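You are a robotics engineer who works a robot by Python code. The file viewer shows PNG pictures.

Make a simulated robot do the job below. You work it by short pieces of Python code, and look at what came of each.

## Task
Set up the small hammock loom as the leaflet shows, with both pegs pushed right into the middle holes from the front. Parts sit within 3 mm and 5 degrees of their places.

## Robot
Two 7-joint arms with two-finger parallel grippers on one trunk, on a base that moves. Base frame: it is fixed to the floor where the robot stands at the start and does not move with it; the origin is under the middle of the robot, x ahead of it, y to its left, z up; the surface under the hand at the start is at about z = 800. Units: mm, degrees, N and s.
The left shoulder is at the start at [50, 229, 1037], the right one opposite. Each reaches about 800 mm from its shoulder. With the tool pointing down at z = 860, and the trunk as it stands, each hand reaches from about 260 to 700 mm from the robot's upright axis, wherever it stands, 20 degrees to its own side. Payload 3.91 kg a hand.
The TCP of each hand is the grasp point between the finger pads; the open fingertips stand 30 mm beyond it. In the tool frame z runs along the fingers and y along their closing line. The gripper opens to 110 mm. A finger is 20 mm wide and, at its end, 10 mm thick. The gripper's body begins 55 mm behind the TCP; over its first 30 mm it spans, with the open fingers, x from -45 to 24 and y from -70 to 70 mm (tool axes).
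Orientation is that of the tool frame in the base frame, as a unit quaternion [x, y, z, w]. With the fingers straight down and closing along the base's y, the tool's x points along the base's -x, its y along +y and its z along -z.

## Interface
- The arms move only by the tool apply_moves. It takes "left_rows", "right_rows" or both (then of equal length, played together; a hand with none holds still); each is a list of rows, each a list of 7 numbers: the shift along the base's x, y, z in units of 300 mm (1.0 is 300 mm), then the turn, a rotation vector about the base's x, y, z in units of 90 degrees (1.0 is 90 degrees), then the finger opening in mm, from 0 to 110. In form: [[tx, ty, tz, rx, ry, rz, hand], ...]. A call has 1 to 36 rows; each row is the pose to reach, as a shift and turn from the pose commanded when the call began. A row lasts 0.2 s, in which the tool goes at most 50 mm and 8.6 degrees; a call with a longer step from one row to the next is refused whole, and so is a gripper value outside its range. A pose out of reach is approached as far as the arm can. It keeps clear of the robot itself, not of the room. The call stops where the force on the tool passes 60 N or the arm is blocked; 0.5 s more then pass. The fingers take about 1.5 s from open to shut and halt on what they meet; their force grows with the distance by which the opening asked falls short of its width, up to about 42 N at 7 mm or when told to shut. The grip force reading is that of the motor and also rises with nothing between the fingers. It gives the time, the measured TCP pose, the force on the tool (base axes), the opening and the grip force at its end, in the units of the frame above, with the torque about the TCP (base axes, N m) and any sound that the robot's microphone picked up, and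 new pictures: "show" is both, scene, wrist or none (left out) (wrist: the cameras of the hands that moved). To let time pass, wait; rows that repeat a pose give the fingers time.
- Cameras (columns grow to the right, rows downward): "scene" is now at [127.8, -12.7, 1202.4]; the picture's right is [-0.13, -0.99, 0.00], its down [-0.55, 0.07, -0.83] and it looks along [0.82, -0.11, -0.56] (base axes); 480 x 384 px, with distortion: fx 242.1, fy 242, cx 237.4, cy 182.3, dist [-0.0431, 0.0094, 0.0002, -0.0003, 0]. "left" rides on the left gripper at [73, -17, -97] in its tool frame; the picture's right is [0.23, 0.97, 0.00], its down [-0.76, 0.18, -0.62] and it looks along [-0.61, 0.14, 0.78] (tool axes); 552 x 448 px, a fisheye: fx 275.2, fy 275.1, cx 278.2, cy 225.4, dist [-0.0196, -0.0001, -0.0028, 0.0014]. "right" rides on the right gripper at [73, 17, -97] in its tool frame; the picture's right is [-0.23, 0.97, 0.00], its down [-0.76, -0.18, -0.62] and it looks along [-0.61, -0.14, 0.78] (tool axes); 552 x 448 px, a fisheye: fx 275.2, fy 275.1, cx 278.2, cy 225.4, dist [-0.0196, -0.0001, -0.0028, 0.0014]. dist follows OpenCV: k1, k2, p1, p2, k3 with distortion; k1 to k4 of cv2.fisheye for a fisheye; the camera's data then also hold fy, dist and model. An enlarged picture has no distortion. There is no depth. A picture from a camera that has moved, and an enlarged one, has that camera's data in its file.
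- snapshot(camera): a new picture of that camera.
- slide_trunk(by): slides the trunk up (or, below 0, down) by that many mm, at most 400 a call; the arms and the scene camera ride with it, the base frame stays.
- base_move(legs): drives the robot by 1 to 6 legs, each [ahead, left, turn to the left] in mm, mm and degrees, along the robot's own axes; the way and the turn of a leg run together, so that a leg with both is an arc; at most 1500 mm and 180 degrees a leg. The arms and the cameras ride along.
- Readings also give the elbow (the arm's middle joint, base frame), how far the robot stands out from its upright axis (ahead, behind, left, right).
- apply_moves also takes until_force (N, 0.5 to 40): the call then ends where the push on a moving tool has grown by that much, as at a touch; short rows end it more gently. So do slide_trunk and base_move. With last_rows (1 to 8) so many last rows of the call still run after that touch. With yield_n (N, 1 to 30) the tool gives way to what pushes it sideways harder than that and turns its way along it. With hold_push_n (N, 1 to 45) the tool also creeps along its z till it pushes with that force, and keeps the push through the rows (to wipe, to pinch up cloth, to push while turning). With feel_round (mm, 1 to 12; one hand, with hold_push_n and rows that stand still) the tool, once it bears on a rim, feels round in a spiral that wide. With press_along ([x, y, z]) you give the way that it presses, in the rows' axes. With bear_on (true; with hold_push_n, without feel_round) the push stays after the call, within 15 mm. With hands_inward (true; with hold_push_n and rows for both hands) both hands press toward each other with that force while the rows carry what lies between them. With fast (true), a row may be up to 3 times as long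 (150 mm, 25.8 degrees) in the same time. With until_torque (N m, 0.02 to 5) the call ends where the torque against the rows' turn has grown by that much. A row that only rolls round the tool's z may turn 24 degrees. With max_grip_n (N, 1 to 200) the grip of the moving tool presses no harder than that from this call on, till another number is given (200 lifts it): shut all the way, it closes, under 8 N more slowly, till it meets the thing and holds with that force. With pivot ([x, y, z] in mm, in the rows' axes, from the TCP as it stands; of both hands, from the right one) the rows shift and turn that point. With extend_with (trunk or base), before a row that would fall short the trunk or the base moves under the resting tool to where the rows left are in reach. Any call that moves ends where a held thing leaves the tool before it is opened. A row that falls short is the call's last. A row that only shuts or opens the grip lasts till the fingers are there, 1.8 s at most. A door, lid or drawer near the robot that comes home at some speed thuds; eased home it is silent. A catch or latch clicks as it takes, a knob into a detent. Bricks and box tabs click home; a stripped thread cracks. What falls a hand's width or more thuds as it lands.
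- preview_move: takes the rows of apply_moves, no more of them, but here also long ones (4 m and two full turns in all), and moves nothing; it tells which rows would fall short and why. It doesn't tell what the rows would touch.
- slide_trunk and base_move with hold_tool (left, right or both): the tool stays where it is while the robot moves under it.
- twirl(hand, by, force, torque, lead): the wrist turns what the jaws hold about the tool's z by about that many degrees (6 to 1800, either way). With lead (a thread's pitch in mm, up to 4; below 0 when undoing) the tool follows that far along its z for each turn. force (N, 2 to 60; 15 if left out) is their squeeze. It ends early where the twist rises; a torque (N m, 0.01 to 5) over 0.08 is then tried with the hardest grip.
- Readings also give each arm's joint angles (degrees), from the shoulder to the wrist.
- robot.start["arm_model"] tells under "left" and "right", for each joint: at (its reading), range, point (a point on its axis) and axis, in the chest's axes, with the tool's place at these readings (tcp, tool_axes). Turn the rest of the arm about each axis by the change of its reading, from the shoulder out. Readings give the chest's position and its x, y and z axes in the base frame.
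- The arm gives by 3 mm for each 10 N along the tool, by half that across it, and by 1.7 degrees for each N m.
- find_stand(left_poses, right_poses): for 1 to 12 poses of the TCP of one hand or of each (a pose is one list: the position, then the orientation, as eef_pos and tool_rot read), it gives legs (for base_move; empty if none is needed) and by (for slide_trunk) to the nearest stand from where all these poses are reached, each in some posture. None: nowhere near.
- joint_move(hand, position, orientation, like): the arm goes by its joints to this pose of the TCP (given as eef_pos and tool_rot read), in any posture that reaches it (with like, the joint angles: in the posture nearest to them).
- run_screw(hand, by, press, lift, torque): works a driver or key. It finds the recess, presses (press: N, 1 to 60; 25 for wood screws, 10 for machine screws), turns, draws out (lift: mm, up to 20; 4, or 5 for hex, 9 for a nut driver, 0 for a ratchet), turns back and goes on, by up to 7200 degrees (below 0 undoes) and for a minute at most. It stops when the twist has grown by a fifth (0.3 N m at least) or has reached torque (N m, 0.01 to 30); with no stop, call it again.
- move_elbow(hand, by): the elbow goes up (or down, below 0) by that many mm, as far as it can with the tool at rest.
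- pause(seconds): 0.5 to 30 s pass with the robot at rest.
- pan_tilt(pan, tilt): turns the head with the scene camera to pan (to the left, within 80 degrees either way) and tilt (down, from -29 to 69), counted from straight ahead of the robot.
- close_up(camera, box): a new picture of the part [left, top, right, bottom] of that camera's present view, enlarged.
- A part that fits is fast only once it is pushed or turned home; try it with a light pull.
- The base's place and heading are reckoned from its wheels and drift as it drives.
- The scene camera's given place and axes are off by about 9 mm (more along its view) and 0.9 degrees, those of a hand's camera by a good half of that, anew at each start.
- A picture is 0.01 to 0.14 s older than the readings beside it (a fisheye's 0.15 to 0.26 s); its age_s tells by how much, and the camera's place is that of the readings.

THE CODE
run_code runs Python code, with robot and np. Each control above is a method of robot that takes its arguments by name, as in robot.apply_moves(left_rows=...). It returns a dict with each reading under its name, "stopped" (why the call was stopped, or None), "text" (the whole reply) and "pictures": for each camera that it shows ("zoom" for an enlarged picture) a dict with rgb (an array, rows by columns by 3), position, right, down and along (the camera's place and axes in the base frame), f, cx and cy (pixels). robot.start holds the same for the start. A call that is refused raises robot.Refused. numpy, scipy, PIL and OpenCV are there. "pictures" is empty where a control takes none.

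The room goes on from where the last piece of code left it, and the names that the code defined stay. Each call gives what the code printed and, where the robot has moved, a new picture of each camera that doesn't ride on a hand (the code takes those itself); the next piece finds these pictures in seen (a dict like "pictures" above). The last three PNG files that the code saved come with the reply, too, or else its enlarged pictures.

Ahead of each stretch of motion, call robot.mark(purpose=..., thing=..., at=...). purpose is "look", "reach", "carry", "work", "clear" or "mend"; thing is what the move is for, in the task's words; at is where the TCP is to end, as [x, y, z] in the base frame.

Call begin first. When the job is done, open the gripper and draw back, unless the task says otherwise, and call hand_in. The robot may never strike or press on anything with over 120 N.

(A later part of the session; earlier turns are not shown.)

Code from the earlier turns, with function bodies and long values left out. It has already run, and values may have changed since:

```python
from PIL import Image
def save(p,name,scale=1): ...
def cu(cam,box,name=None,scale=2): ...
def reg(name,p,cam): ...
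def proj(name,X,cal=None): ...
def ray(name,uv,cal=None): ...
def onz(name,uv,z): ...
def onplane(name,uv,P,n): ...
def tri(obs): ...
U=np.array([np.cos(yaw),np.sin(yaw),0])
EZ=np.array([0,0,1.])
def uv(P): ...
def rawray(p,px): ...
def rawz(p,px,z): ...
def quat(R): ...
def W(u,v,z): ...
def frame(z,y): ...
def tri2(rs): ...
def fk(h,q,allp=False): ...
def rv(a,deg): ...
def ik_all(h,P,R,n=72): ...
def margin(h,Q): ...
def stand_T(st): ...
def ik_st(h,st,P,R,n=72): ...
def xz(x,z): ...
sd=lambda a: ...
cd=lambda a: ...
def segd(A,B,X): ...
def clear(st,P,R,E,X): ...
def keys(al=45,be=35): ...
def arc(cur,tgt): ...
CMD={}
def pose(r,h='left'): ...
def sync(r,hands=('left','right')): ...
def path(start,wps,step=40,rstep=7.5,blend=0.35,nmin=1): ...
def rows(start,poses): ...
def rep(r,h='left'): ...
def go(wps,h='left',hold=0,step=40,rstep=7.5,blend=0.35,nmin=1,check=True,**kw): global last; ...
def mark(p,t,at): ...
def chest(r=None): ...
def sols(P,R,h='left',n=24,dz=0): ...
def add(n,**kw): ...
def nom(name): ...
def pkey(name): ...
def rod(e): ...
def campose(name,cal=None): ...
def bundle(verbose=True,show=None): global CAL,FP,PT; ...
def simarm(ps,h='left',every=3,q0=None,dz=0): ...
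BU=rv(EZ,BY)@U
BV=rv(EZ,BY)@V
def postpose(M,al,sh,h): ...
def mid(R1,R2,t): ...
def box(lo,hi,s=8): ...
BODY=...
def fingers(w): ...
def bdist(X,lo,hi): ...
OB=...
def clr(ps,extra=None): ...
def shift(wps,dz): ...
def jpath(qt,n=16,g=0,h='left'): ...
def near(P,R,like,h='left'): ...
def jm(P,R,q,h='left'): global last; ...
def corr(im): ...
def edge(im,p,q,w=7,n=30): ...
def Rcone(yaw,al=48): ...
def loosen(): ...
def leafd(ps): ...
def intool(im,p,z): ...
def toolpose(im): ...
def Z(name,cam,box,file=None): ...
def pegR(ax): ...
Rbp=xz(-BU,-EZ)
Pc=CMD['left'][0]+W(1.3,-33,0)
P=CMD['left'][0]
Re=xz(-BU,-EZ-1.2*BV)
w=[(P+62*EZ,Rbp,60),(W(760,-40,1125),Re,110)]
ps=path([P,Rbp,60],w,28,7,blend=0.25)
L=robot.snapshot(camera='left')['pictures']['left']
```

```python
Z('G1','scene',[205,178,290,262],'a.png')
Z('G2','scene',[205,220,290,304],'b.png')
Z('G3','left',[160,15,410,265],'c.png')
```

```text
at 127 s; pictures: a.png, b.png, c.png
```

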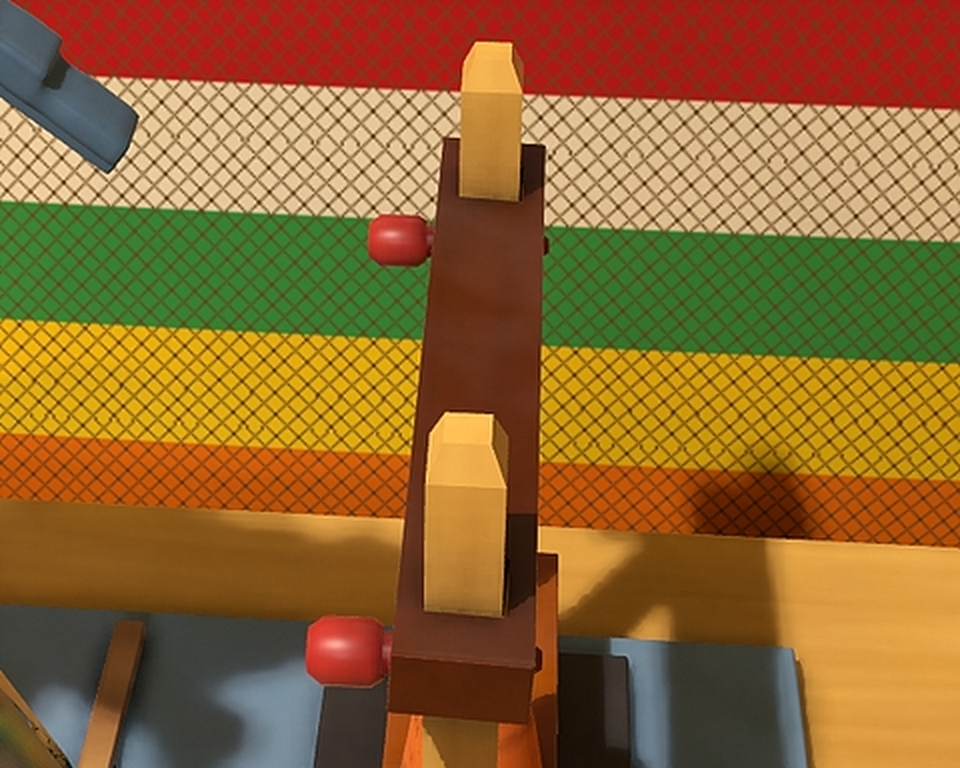

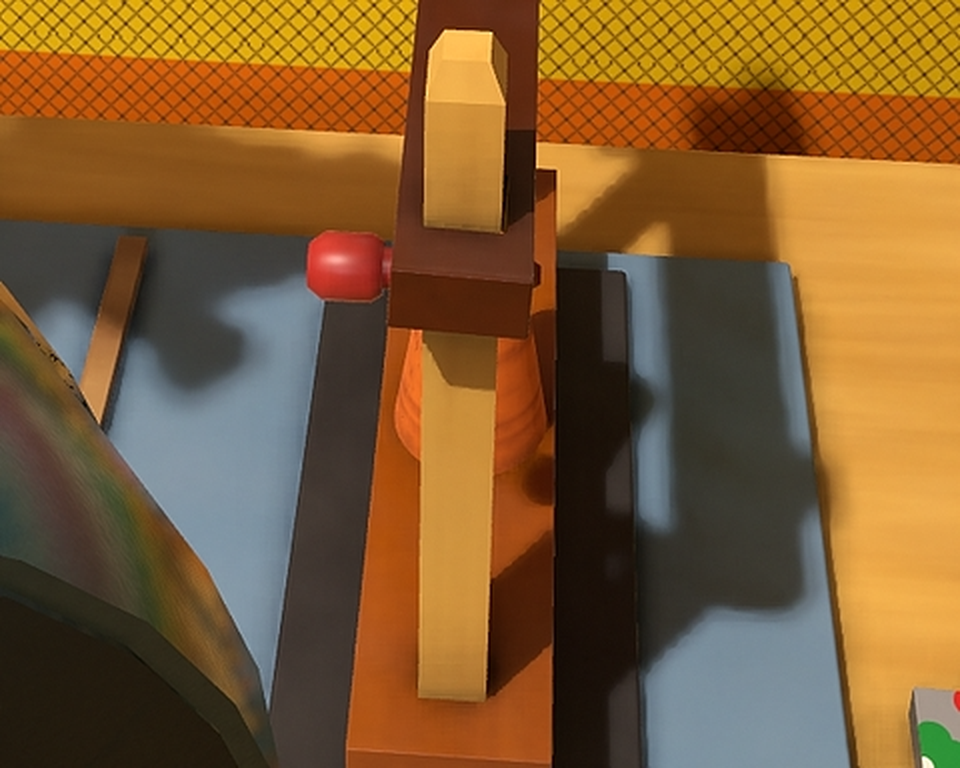

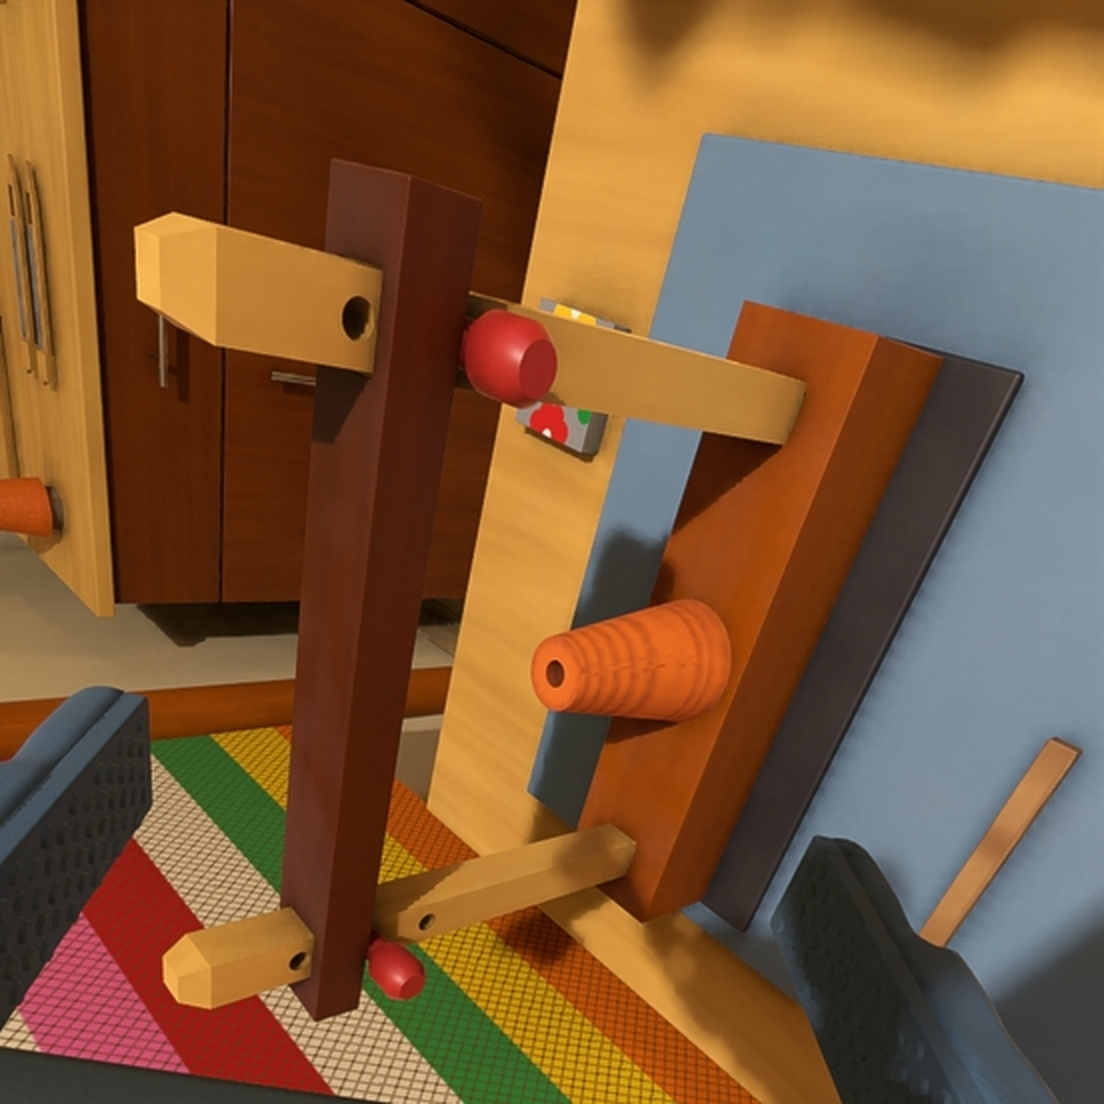

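```python
f=lambda im,p,u: uv(onplane(im,p,W(u,0,0),U))
print('near peg head/tip',f('G1',(306,652),701.5),f('G1',(542,660),701.5),'post at bar',f('G1',(463,614),691.5),'foot',f('G2',(452,699),691.5),'top',f('G1',(465,487),691.5))
print('far peg head/tip',f('G1',(368,240),901.5),f('G1',(549,246),901.5),'post at bar',f('G1',(490,199),891.5),'top',f('G1',(491,92),891.5))
print('base mid',f('G2',(450,753),674),'bar end',f('G1',(462,662),673.5))
g=lambda p,v: uv(onplane('G3',p,W(802,v,0),BV))
print('bar top edge',g((410,176),-177.5),g((316,1020),-177.5),'top holes',g((358,318),-185.5),g((298,960),-185.5),'feet',g((796,412),-185.5),g((631,860),-185.5),'near top',g((216,285),-185.5))
```

```text
near peg head/tip [ 701.5  -151.99 1031.72] [ 701.5  -214.44 1032.72] post at bar [ 691.5  -193.53 1056.51] foot [ 691.5  -193.66  873.96] top [ 691.5  -193.31 1097.51]
far peg head/tip [ 901.5  -154.29 1031.92] [ 901.5  -216.69 1032.1 ] post at bar [ 891.5  -196.06 1056.49] top [ 891.5  -195.44 1097.54]
base mid [ 674.   -193.73  873.8 ] bar end [ 673.5  -193.85 1057.39]
bar top edge [ 675.59 -176.51 1057.62] [ 929.41 -178.5  1056.54] top holes [ 702.66 -184.72 1062.08] [ 902.18 -186.29 1062.18] feet [ 701.35 -184.71  872.76] [ 901.93 -186.28  871.75] near top [ 702.47 -184.72 1096.95]
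at 127 s; pictures: none, as the robot has not moved
```

Request:
hand_in()

```text
Handed in.
```

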